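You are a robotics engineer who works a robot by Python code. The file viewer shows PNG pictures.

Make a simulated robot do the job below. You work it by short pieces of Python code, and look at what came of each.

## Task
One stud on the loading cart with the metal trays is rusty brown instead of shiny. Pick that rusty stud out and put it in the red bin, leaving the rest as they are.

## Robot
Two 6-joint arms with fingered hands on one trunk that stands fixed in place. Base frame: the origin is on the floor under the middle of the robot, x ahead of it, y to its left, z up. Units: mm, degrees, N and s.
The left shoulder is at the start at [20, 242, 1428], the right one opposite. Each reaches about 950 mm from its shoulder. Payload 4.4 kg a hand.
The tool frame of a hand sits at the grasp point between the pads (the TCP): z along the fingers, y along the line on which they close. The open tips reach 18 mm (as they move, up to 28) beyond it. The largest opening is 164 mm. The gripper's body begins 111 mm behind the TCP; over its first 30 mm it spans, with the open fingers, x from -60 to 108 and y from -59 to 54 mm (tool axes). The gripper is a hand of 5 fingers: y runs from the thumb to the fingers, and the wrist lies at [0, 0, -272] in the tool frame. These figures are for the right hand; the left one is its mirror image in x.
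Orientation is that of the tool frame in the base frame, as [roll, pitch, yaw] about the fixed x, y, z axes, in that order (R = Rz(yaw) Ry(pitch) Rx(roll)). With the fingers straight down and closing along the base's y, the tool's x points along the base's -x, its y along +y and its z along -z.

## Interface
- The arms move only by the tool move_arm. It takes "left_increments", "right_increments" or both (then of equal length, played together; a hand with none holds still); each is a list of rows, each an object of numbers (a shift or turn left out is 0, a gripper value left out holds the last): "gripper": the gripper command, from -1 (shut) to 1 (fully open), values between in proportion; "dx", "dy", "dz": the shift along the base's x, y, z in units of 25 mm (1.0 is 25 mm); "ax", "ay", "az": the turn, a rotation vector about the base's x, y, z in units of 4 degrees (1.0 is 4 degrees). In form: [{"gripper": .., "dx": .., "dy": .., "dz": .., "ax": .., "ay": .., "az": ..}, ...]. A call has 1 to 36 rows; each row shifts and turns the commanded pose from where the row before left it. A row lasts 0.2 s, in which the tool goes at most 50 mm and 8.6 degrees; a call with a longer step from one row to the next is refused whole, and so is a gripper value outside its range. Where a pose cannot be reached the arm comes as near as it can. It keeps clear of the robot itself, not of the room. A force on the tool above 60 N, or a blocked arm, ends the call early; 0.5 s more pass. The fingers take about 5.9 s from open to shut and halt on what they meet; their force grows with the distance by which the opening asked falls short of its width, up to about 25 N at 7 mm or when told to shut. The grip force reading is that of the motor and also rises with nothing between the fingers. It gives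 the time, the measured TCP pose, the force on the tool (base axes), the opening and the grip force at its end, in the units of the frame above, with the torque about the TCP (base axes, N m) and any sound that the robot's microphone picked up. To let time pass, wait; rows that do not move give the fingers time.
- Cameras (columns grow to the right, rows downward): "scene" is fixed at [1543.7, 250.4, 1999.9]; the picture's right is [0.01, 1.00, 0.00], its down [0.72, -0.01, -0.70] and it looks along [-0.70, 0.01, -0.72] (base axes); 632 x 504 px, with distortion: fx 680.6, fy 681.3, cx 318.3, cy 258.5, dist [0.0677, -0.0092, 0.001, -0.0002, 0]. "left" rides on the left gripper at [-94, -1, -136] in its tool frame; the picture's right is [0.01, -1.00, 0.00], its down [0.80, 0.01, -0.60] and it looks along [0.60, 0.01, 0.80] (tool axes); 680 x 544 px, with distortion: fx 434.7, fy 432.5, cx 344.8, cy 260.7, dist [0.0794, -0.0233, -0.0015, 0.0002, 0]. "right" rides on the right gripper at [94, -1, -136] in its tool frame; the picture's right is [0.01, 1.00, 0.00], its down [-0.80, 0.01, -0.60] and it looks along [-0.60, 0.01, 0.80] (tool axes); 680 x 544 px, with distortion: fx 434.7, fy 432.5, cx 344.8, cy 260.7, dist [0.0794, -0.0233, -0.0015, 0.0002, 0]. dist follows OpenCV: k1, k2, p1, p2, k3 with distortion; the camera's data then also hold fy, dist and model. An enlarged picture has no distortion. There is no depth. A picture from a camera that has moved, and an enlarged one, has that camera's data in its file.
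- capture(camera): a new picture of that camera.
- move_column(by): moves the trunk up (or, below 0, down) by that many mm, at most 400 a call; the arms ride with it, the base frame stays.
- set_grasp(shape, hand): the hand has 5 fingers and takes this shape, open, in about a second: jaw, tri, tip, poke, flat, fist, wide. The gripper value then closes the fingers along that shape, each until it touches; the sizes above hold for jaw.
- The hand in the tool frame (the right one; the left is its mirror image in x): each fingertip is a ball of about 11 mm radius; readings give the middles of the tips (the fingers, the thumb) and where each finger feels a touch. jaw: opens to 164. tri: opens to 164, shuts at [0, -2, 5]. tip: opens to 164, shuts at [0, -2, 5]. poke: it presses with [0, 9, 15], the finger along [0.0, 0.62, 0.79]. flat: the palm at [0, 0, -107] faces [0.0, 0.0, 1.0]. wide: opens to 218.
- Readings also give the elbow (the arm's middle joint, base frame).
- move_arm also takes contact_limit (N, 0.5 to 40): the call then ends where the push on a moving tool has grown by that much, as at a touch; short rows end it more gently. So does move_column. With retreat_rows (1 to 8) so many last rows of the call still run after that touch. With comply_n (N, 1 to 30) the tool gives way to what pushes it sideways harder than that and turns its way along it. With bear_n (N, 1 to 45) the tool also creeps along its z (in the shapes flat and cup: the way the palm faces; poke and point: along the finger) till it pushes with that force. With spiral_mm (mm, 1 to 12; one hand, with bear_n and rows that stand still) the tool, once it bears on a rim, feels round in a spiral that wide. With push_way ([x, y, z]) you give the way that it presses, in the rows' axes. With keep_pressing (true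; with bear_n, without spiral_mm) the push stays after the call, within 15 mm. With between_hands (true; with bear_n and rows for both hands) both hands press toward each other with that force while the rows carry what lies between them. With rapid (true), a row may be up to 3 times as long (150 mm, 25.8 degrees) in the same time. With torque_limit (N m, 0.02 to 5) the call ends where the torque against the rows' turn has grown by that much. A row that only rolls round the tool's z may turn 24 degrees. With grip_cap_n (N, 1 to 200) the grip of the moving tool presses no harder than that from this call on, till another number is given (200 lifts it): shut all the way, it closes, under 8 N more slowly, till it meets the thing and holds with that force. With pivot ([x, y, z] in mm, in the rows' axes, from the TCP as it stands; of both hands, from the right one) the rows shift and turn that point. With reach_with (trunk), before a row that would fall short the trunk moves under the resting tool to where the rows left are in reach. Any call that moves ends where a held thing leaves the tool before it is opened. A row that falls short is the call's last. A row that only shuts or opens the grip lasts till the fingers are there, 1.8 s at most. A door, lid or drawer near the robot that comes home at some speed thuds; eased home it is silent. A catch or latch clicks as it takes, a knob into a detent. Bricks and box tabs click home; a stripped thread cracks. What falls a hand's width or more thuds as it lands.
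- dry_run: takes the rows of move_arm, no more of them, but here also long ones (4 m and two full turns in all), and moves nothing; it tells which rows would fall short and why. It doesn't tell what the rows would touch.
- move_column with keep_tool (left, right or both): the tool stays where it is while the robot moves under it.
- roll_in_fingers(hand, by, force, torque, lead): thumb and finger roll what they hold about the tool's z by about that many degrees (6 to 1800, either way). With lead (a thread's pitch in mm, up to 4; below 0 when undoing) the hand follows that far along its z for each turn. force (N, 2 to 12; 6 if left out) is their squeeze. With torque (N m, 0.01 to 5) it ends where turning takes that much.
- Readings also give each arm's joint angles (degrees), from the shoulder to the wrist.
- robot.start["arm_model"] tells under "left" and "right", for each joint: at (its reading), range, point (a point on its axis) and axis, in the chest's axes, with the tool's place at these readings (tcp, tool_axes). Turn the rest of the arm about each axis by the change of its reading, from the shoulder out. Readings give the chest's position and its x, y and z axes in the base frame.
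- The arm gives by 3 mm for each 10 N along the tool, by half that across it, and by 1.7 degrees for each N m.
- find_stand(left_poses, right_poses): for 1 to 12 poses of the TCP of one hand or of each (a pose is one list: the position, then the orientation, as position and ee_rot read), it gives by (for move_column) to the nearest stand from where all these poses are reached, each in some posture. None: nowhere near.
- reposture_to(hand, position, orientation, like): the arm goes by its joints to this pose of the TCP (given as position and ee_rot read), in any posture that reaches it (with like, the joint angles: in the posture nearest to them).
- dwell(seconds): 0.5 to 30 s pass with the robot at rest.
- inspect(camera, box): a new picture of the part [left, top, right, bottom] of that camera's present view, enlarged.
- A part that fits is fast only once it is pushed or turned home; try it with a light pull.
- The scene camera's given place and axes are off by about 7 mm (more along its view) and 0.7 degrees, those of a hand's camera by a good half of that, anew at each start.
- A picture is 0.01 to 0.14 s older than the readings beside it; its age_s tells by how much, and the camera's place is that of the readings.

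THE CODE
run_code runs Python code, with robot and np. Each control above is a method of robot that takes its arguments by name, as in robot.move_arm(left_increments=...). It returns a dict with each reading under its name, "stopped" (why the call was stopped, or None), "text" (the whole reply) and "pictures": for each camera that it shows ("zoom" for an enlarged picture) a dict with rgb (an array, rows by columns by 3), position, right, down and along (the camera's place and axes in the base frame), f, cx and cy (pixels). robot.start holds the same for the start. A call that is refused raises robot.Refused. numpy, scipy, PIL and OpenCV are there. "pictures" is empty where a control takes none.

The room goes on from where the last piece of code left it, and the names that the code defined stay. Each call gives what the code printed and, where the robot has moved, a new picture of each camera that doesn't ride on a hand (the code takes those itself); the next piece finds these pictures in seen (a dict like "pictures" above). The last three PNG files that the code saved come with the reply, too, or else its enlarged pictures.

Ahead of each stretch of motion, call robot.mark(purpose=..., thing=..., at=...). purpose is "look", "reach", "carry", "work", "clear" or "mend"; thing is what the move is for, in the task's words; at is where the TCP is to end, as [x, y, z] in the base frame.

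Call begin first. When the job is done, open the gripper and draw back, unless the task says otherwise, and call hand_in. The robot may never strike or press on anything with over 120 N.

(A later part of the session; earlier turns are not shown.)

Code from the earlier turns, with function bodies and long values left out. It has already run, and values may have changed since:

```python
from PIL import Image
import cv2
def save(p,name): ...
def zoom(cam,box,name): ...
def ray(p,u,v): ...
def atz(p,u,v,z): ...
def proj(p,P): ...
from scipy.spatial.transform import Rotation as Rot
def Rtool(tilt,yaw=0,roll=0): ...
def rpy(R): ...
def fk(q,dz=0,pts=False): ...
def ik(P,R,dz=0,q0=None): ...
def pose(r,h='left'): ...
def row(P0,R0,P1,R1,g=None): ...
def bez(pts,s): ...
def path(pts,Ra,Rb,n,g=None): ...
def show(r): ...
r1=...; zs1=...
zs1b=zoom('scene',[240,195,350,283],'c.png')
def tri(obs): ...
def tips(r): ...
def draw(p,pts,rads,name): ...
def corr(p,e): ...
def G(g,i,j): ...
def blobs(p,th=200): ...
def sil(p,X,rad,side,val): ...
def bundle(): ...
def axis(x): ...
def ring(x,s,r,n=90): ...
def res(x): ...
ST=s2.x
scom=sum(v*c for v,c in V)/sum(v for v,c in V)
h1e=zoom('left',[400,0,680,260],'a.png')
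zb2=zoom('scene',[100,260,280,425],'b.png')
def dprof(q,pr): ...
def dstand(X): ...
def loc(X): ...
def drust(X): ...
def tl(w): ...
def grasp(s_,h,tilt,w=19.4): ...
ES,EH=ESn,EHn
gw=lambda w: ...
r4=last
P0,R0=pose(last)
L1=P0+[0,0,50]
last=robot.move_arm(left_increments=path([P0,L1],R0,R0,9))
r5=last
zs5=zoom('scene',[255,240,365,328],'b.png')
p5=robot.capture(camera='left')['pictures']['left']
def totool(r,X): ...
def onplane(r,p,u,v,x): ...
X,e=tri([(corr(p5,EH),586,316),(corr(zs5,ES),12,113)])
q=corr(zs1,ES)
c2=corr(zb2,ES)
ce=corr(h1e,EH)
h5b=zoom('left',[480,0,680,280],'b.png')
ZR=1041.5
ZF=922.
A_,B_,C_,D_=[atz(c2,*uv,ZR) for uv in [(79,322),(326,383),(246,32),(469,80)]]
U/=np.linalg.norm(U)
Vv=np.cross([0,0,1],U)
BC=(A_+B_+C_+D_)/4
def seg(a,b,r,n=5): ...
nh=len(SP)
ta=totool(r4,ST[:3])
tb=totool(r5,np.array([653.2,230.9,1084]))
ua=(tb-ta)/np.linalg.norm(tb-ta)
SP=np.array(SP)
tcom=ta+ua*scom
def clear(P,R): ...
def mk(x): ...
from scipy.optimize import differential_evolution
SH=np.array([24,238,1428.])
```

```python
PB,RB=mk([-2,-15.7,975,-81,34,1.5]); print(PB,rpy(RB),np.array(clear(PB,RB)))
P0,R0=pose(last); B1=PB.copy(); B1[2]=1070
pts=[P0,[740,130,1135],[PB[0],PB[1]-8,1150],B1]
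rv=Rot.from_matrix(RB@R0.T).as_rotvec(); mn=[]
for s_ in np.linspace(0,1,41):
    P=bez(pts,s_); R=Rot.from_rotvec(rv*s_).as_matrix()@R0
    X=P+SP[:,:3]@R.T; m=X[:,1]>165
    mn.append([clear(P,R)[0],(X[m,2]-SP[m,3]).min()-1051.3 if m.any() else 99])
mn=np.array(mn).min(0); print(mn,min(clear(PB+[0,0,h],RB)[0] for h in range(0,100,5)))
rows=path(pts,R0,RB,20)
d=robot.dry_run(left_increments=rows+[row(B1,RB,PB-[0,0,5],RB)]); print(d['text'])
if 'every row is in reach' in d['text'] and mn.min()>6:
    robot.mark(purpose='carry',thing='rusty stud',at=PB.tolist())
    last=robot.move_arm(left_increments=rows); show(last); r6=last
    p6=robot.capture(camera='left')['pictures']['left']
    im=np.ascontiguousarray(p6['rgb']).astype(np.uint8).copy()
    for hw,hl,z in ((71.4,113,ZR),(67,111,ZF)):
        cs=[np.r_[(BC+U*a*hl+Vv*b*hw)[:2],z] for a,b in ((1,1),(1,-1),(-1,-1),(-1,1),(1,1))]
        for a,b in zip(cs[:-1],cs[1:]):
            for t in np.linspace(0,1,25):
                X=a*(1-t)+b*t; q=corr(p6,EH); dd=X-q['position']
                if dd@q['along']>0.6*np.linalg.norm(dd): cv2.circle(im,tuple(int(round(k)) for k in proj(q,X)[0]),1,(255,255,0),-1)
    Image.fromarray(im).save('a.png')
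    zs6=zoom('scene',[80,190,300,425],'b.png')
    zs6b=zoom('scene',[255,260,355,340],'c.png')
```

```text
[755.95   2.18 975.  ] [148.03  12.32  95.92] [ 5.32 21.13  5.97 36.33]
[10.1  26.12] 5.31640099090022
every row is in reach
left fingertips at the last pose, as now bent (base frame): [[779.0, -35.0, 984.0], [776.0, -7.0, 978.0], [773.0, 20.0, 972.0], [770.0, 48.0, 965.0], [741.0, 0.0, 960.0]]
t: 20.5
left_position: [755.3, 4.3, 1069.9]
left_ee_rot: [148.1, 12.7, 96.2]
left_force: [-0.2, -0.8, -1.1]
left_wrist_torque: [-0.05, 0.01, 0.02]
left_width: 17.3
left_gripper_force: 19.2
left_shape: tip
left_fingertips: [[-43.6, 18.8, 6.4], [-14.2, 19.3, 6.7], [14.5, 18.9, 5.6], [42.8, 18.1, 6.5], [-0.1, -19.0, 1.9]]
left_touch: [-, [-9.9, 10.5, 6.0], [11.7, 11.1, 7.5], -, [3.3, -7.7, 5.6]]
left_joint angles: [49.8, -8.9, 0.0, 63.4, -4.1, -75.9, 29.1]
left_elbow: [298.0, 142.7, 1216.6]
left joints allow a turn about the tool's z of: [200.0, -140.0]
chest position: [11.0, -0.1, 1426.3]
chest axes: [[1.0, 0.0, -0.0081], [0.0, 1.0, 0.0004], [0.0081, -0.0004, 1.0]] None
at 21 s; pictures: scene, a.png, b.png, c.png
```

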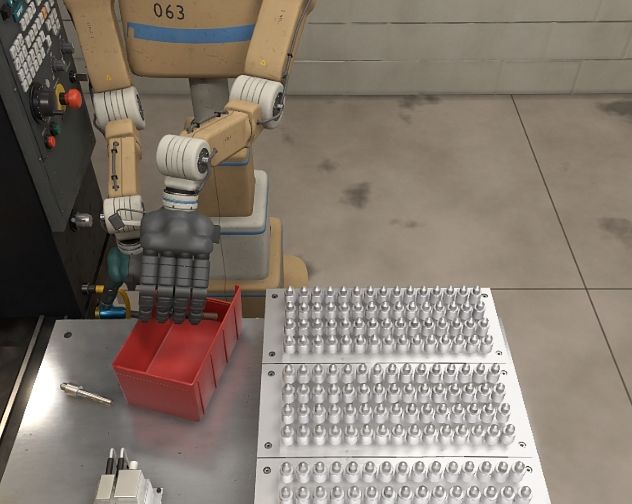

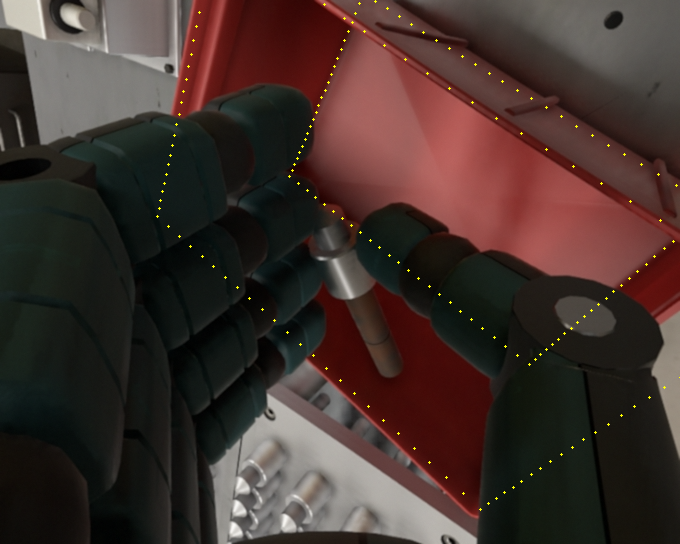

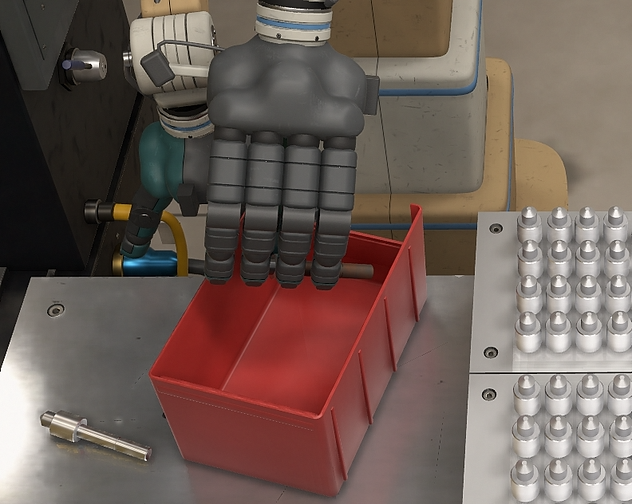

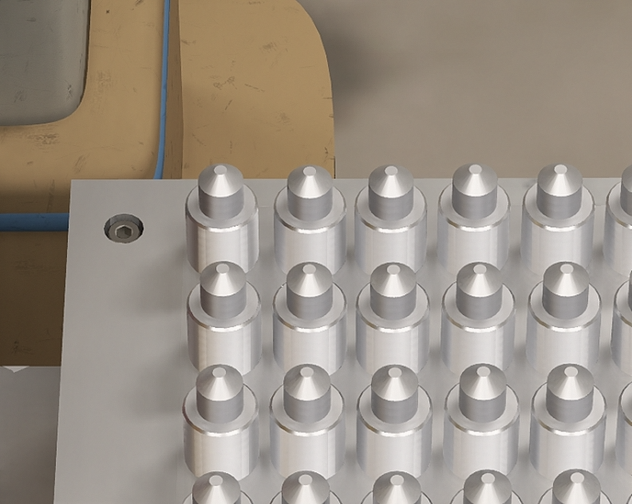

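```python
print('block',onplane(r6,corr(zs6,ES),379,113,76),onplane(r6,corr(zs6,ES),379,78,76))
SP=np.vstack([[[68,0,-138,16],[68,0,-160,16]],SP]); nh+=2
PB2=PB+[0,0,-1]
print(np.array(clear(PB2,RB)))
P0,R0=pose(last)
if clear(PB2,RB)[0]>3:
    robot.mark(purpose='carry',thing='rusty stud',at=PB2.tolist())
    last=robot.move_arm(left_increments=path([P0,PB2],R0,RB,12),contact_limit=3); show(last); r7=last
    print(np.array(clear(*pose(r7))))
    p7=robot.capture(camera='left')['pictures']['left']; save(p7,'a.png')
    zs7=zoom('scene',[80,220,300,425],'b.png')
```

```text
block [  76.    -14.36 -127.85] [  76.    -42.22 -152.49]
[ 5.25 20.13  4.97 35.33]
t: 25.1
left_position: [756.7, 0.4, 974.6]
left_ee_rot: [148.1, 12.2, 95.7]
left_force: [-0.1, -0.2, -1.1]
left_wrist_torque: [-0.04, 0.0, -0.03]
left_width: 17.6
left_gripper_force: 19.5
left_shape: tip
left_fingertips: [[-43.6, 18.8, 6.4], [-14.2, 19.3, 6.7], [14.5, 18.9, 5.6], [42.8, 18.1, 6.5], [-0.1, -19.0, 1.9]]
left_touch: [-, [-10.0, 11.1, 6.1], [11.6, 11.2, 7.0], -, [3.1, -7.4, 6.1]]
left_joint angles: [47.8, -9.5, 0.0, 50.0, -5.5, -60.9, 29.4]
left_elbow: [291.3, 143.7, 1207.9]
left joints allow a turn about the tool's z of: [200.0, -140.0]
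chest position: [11.0, -0.2, 1426.3]
chest axes: [[1.0, 0.0, -0.0081], [0.0, 1.0, 0.0005], [0.0081, -0.0005, 1.0]] None
[ 5.23 20.76  5.75 35.99]
at 25 s; pictures: scene, a.png, b.png
```

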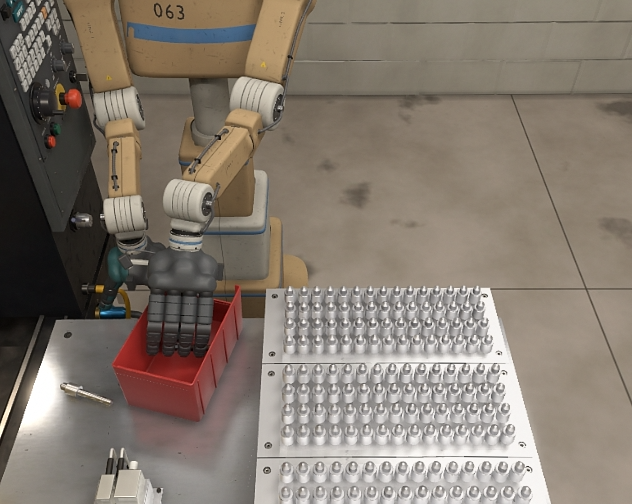

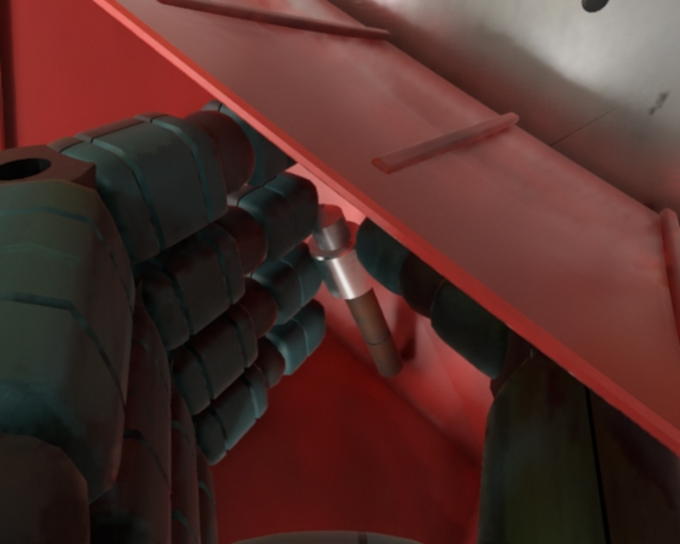

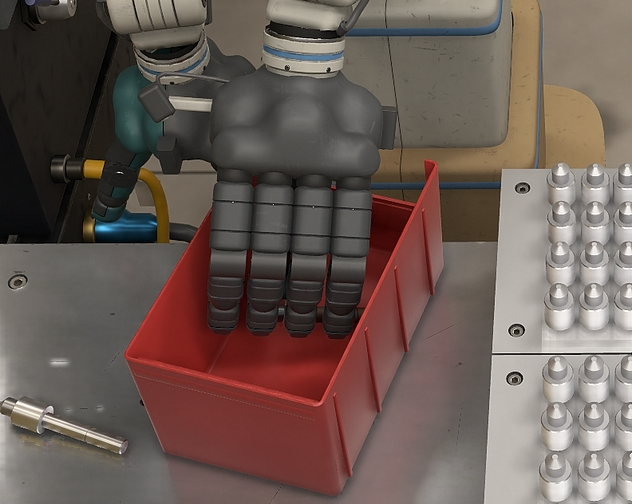

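```python
P0,R0=pose(last)
robot.mark(purpose='clear',thing='rusty stud',at=P0.tolist())
last=robot.move_arm(left_increments=[{'gripper':gw(37)},{}]); show(last); r8=last
p8=robot.capture(camera='left')['pictures']['left']; save(p8,'a.png')
zs8=zoom('scene',[80,220,300,425],'b.png')
```

```text
t: 26.8
left_position: [756.5, 0.3, 975.1]
left_ee_rot: [148.1, 12.2, 95.7]
left_force: [-0.6, 0.4, 0.3]
left_mean force: [-0.03, -0.07, -0.41]
left_wrist_torque: [-0.02, -0.01, -0.02]
left_width: 36.7
left_gripper_force: 0.0
left_shape: tip
left_fingertips: [[-43.4, 28.0, 5.3], [-14.4, 29.1, 6.3], [13.8, 28.7, 5.9], [43.0, 28.4, 6.4], [0.1, -32.1, 3.2]]
left_joint angles: [47.9, -9.5, 0.0, 50.0, -5.5, -61.0, 29.4]
left_elbow: [291.3, 143.7, 1207.9]
left joints allow a turn about the tool's z of: [200.0, -140.0]
chest position: [10.7, -0.2, 1426.3]
chest axes: [[1.0, 0.0, -0.0079], [0.0, 1.0, 0.0005], [0.0079, -0.0005, 1.0]] None
at 27 s; pictures: scene, a.png, b.png
```

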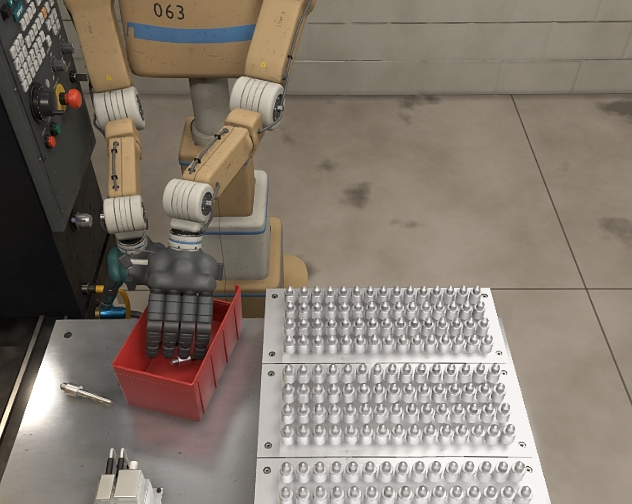

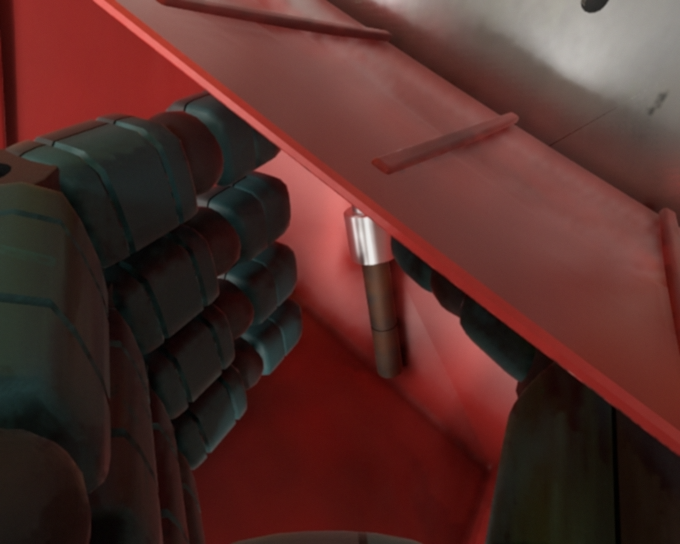

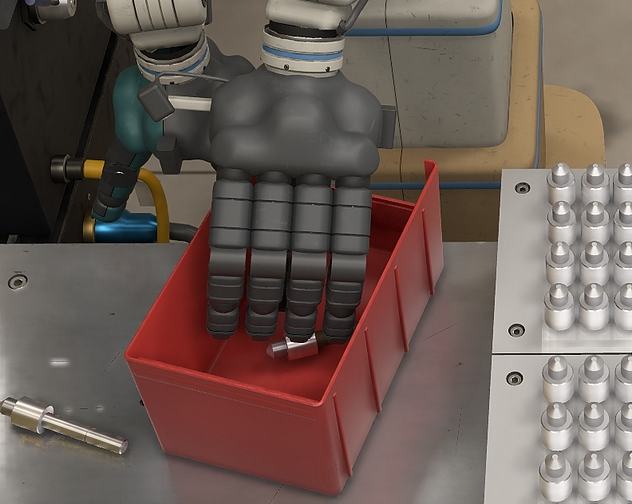

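```python
P0,R0=pose(last); E1=np.array([700,25,1175.])
pts=[P0,P0+[0,0,90],P0+[0,0,150],P0+[0,0,185],E1]
n=18; rows=path(pts,R0,R0,n); P=P0.copy(); mn=99
for rw in rows:
    if P[2]>1085: rw['gripper']=1.0
    P=P+25*np.array([rw['dx'],rw['dy'],rw['dz']]); mn=min(mn,clear(P,R0)[0])
d=robot.dry_run(left_increments=rows); print(d['text'],mn)
if 'every row is in reach' in d['text'] and mn>4:
    robot.mark(purpose='clear',thing='rusty stud',at=E1.tolist())
    last=robot.move_arm(left_increments=rows); show(last)
    f1=zoom('scene',[250,270,545,504],'a.png'); f2=zoom('scene',[20,260,280,470],'b.png')
    pf=robot.capture(camera='left')['pictures']['left']; save(pf,'c.png')
```

```text
every row is in reach
left fingertips at the last pose, as now bent (base frame): [[731.0, -11.0, 1193.0], [728.0, 17.0, 1187.0], [725.0, 45.0, 1181.0], [723.0, 73.0, 1175.0], [674.0, 19.0, 1155.0]] 5.646571657906023
t: 30.9
left_position: [700.1, 26.2, 1174.1]
left_ee_rot: [148.1, 12.2, 95.7]
left_force: [-0.1, 0.1, -0.2]
left_wrist_torque: [-0.04, -0.01, -0.04]
left_width: 163.9
left_gripper_force: 0.0
left_shape: tip
left_fingertips: [[-43.4, 92.8, 7.7], [-13.3, 92.5, 7.0], [13.8, 92.8, 6.8], [42.8, 93.1, 6.9], [0.3, -96.2, 4.1]]
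left_joint angles: [48.2, -9.3, 0.0, 86.6, -4.7, -97.7, 26.2]
left_elbow: [294.0, 145.3, 1209.9]
left joints allow a turn about the tool's z of: [190.0, -140.0]
chest position: [10.5, -0.1, 1426.3]
chest axes: [[1.0, 0.0, -0.0078], [0.0, 1.0, 0.0004], [0.0078, -0.0004, 1.0]] None
at 31 s; pictures: scene, a.png, b.png, c.png
```

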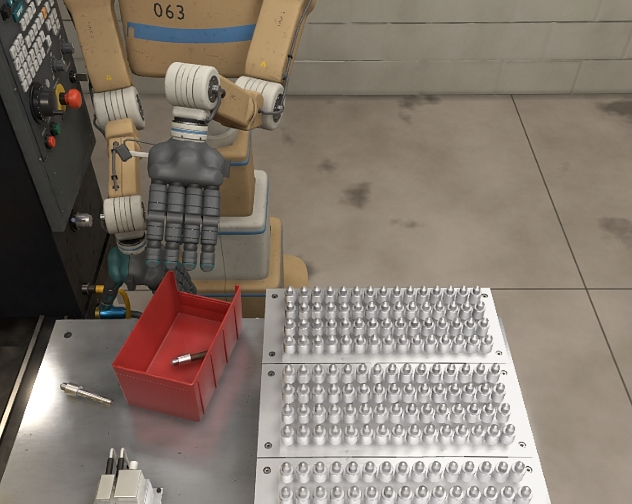

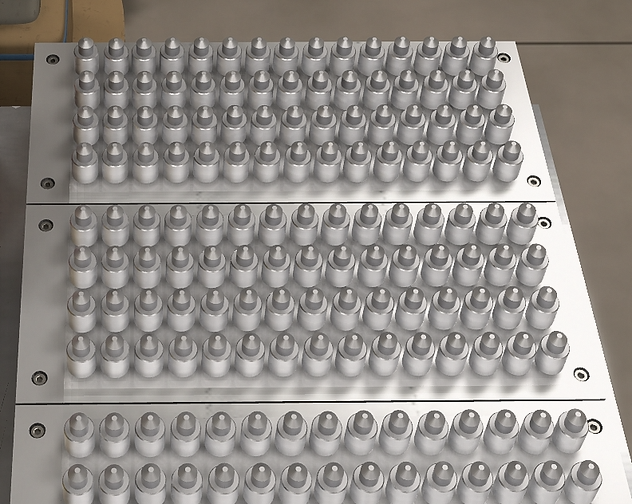

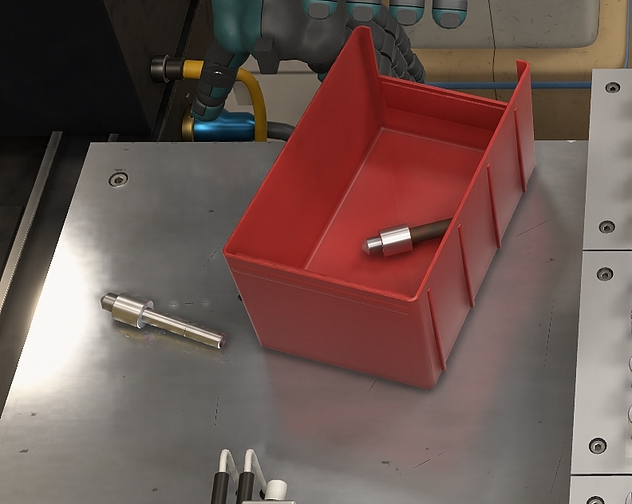

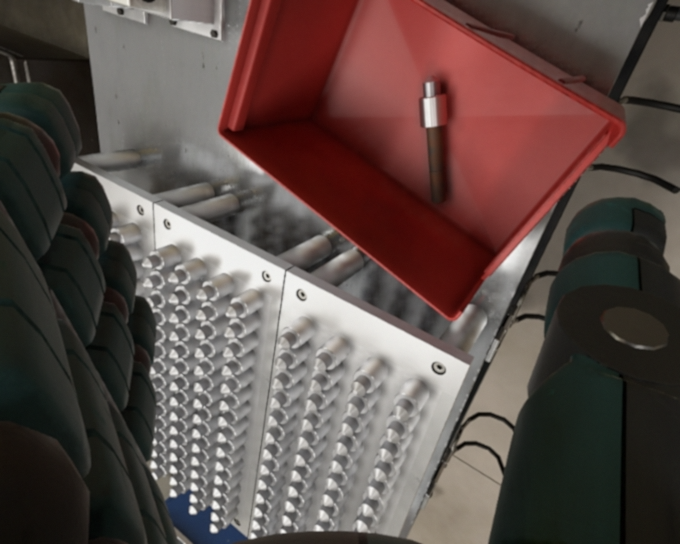

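Request:
hand_in()

```text
Handed in.
```

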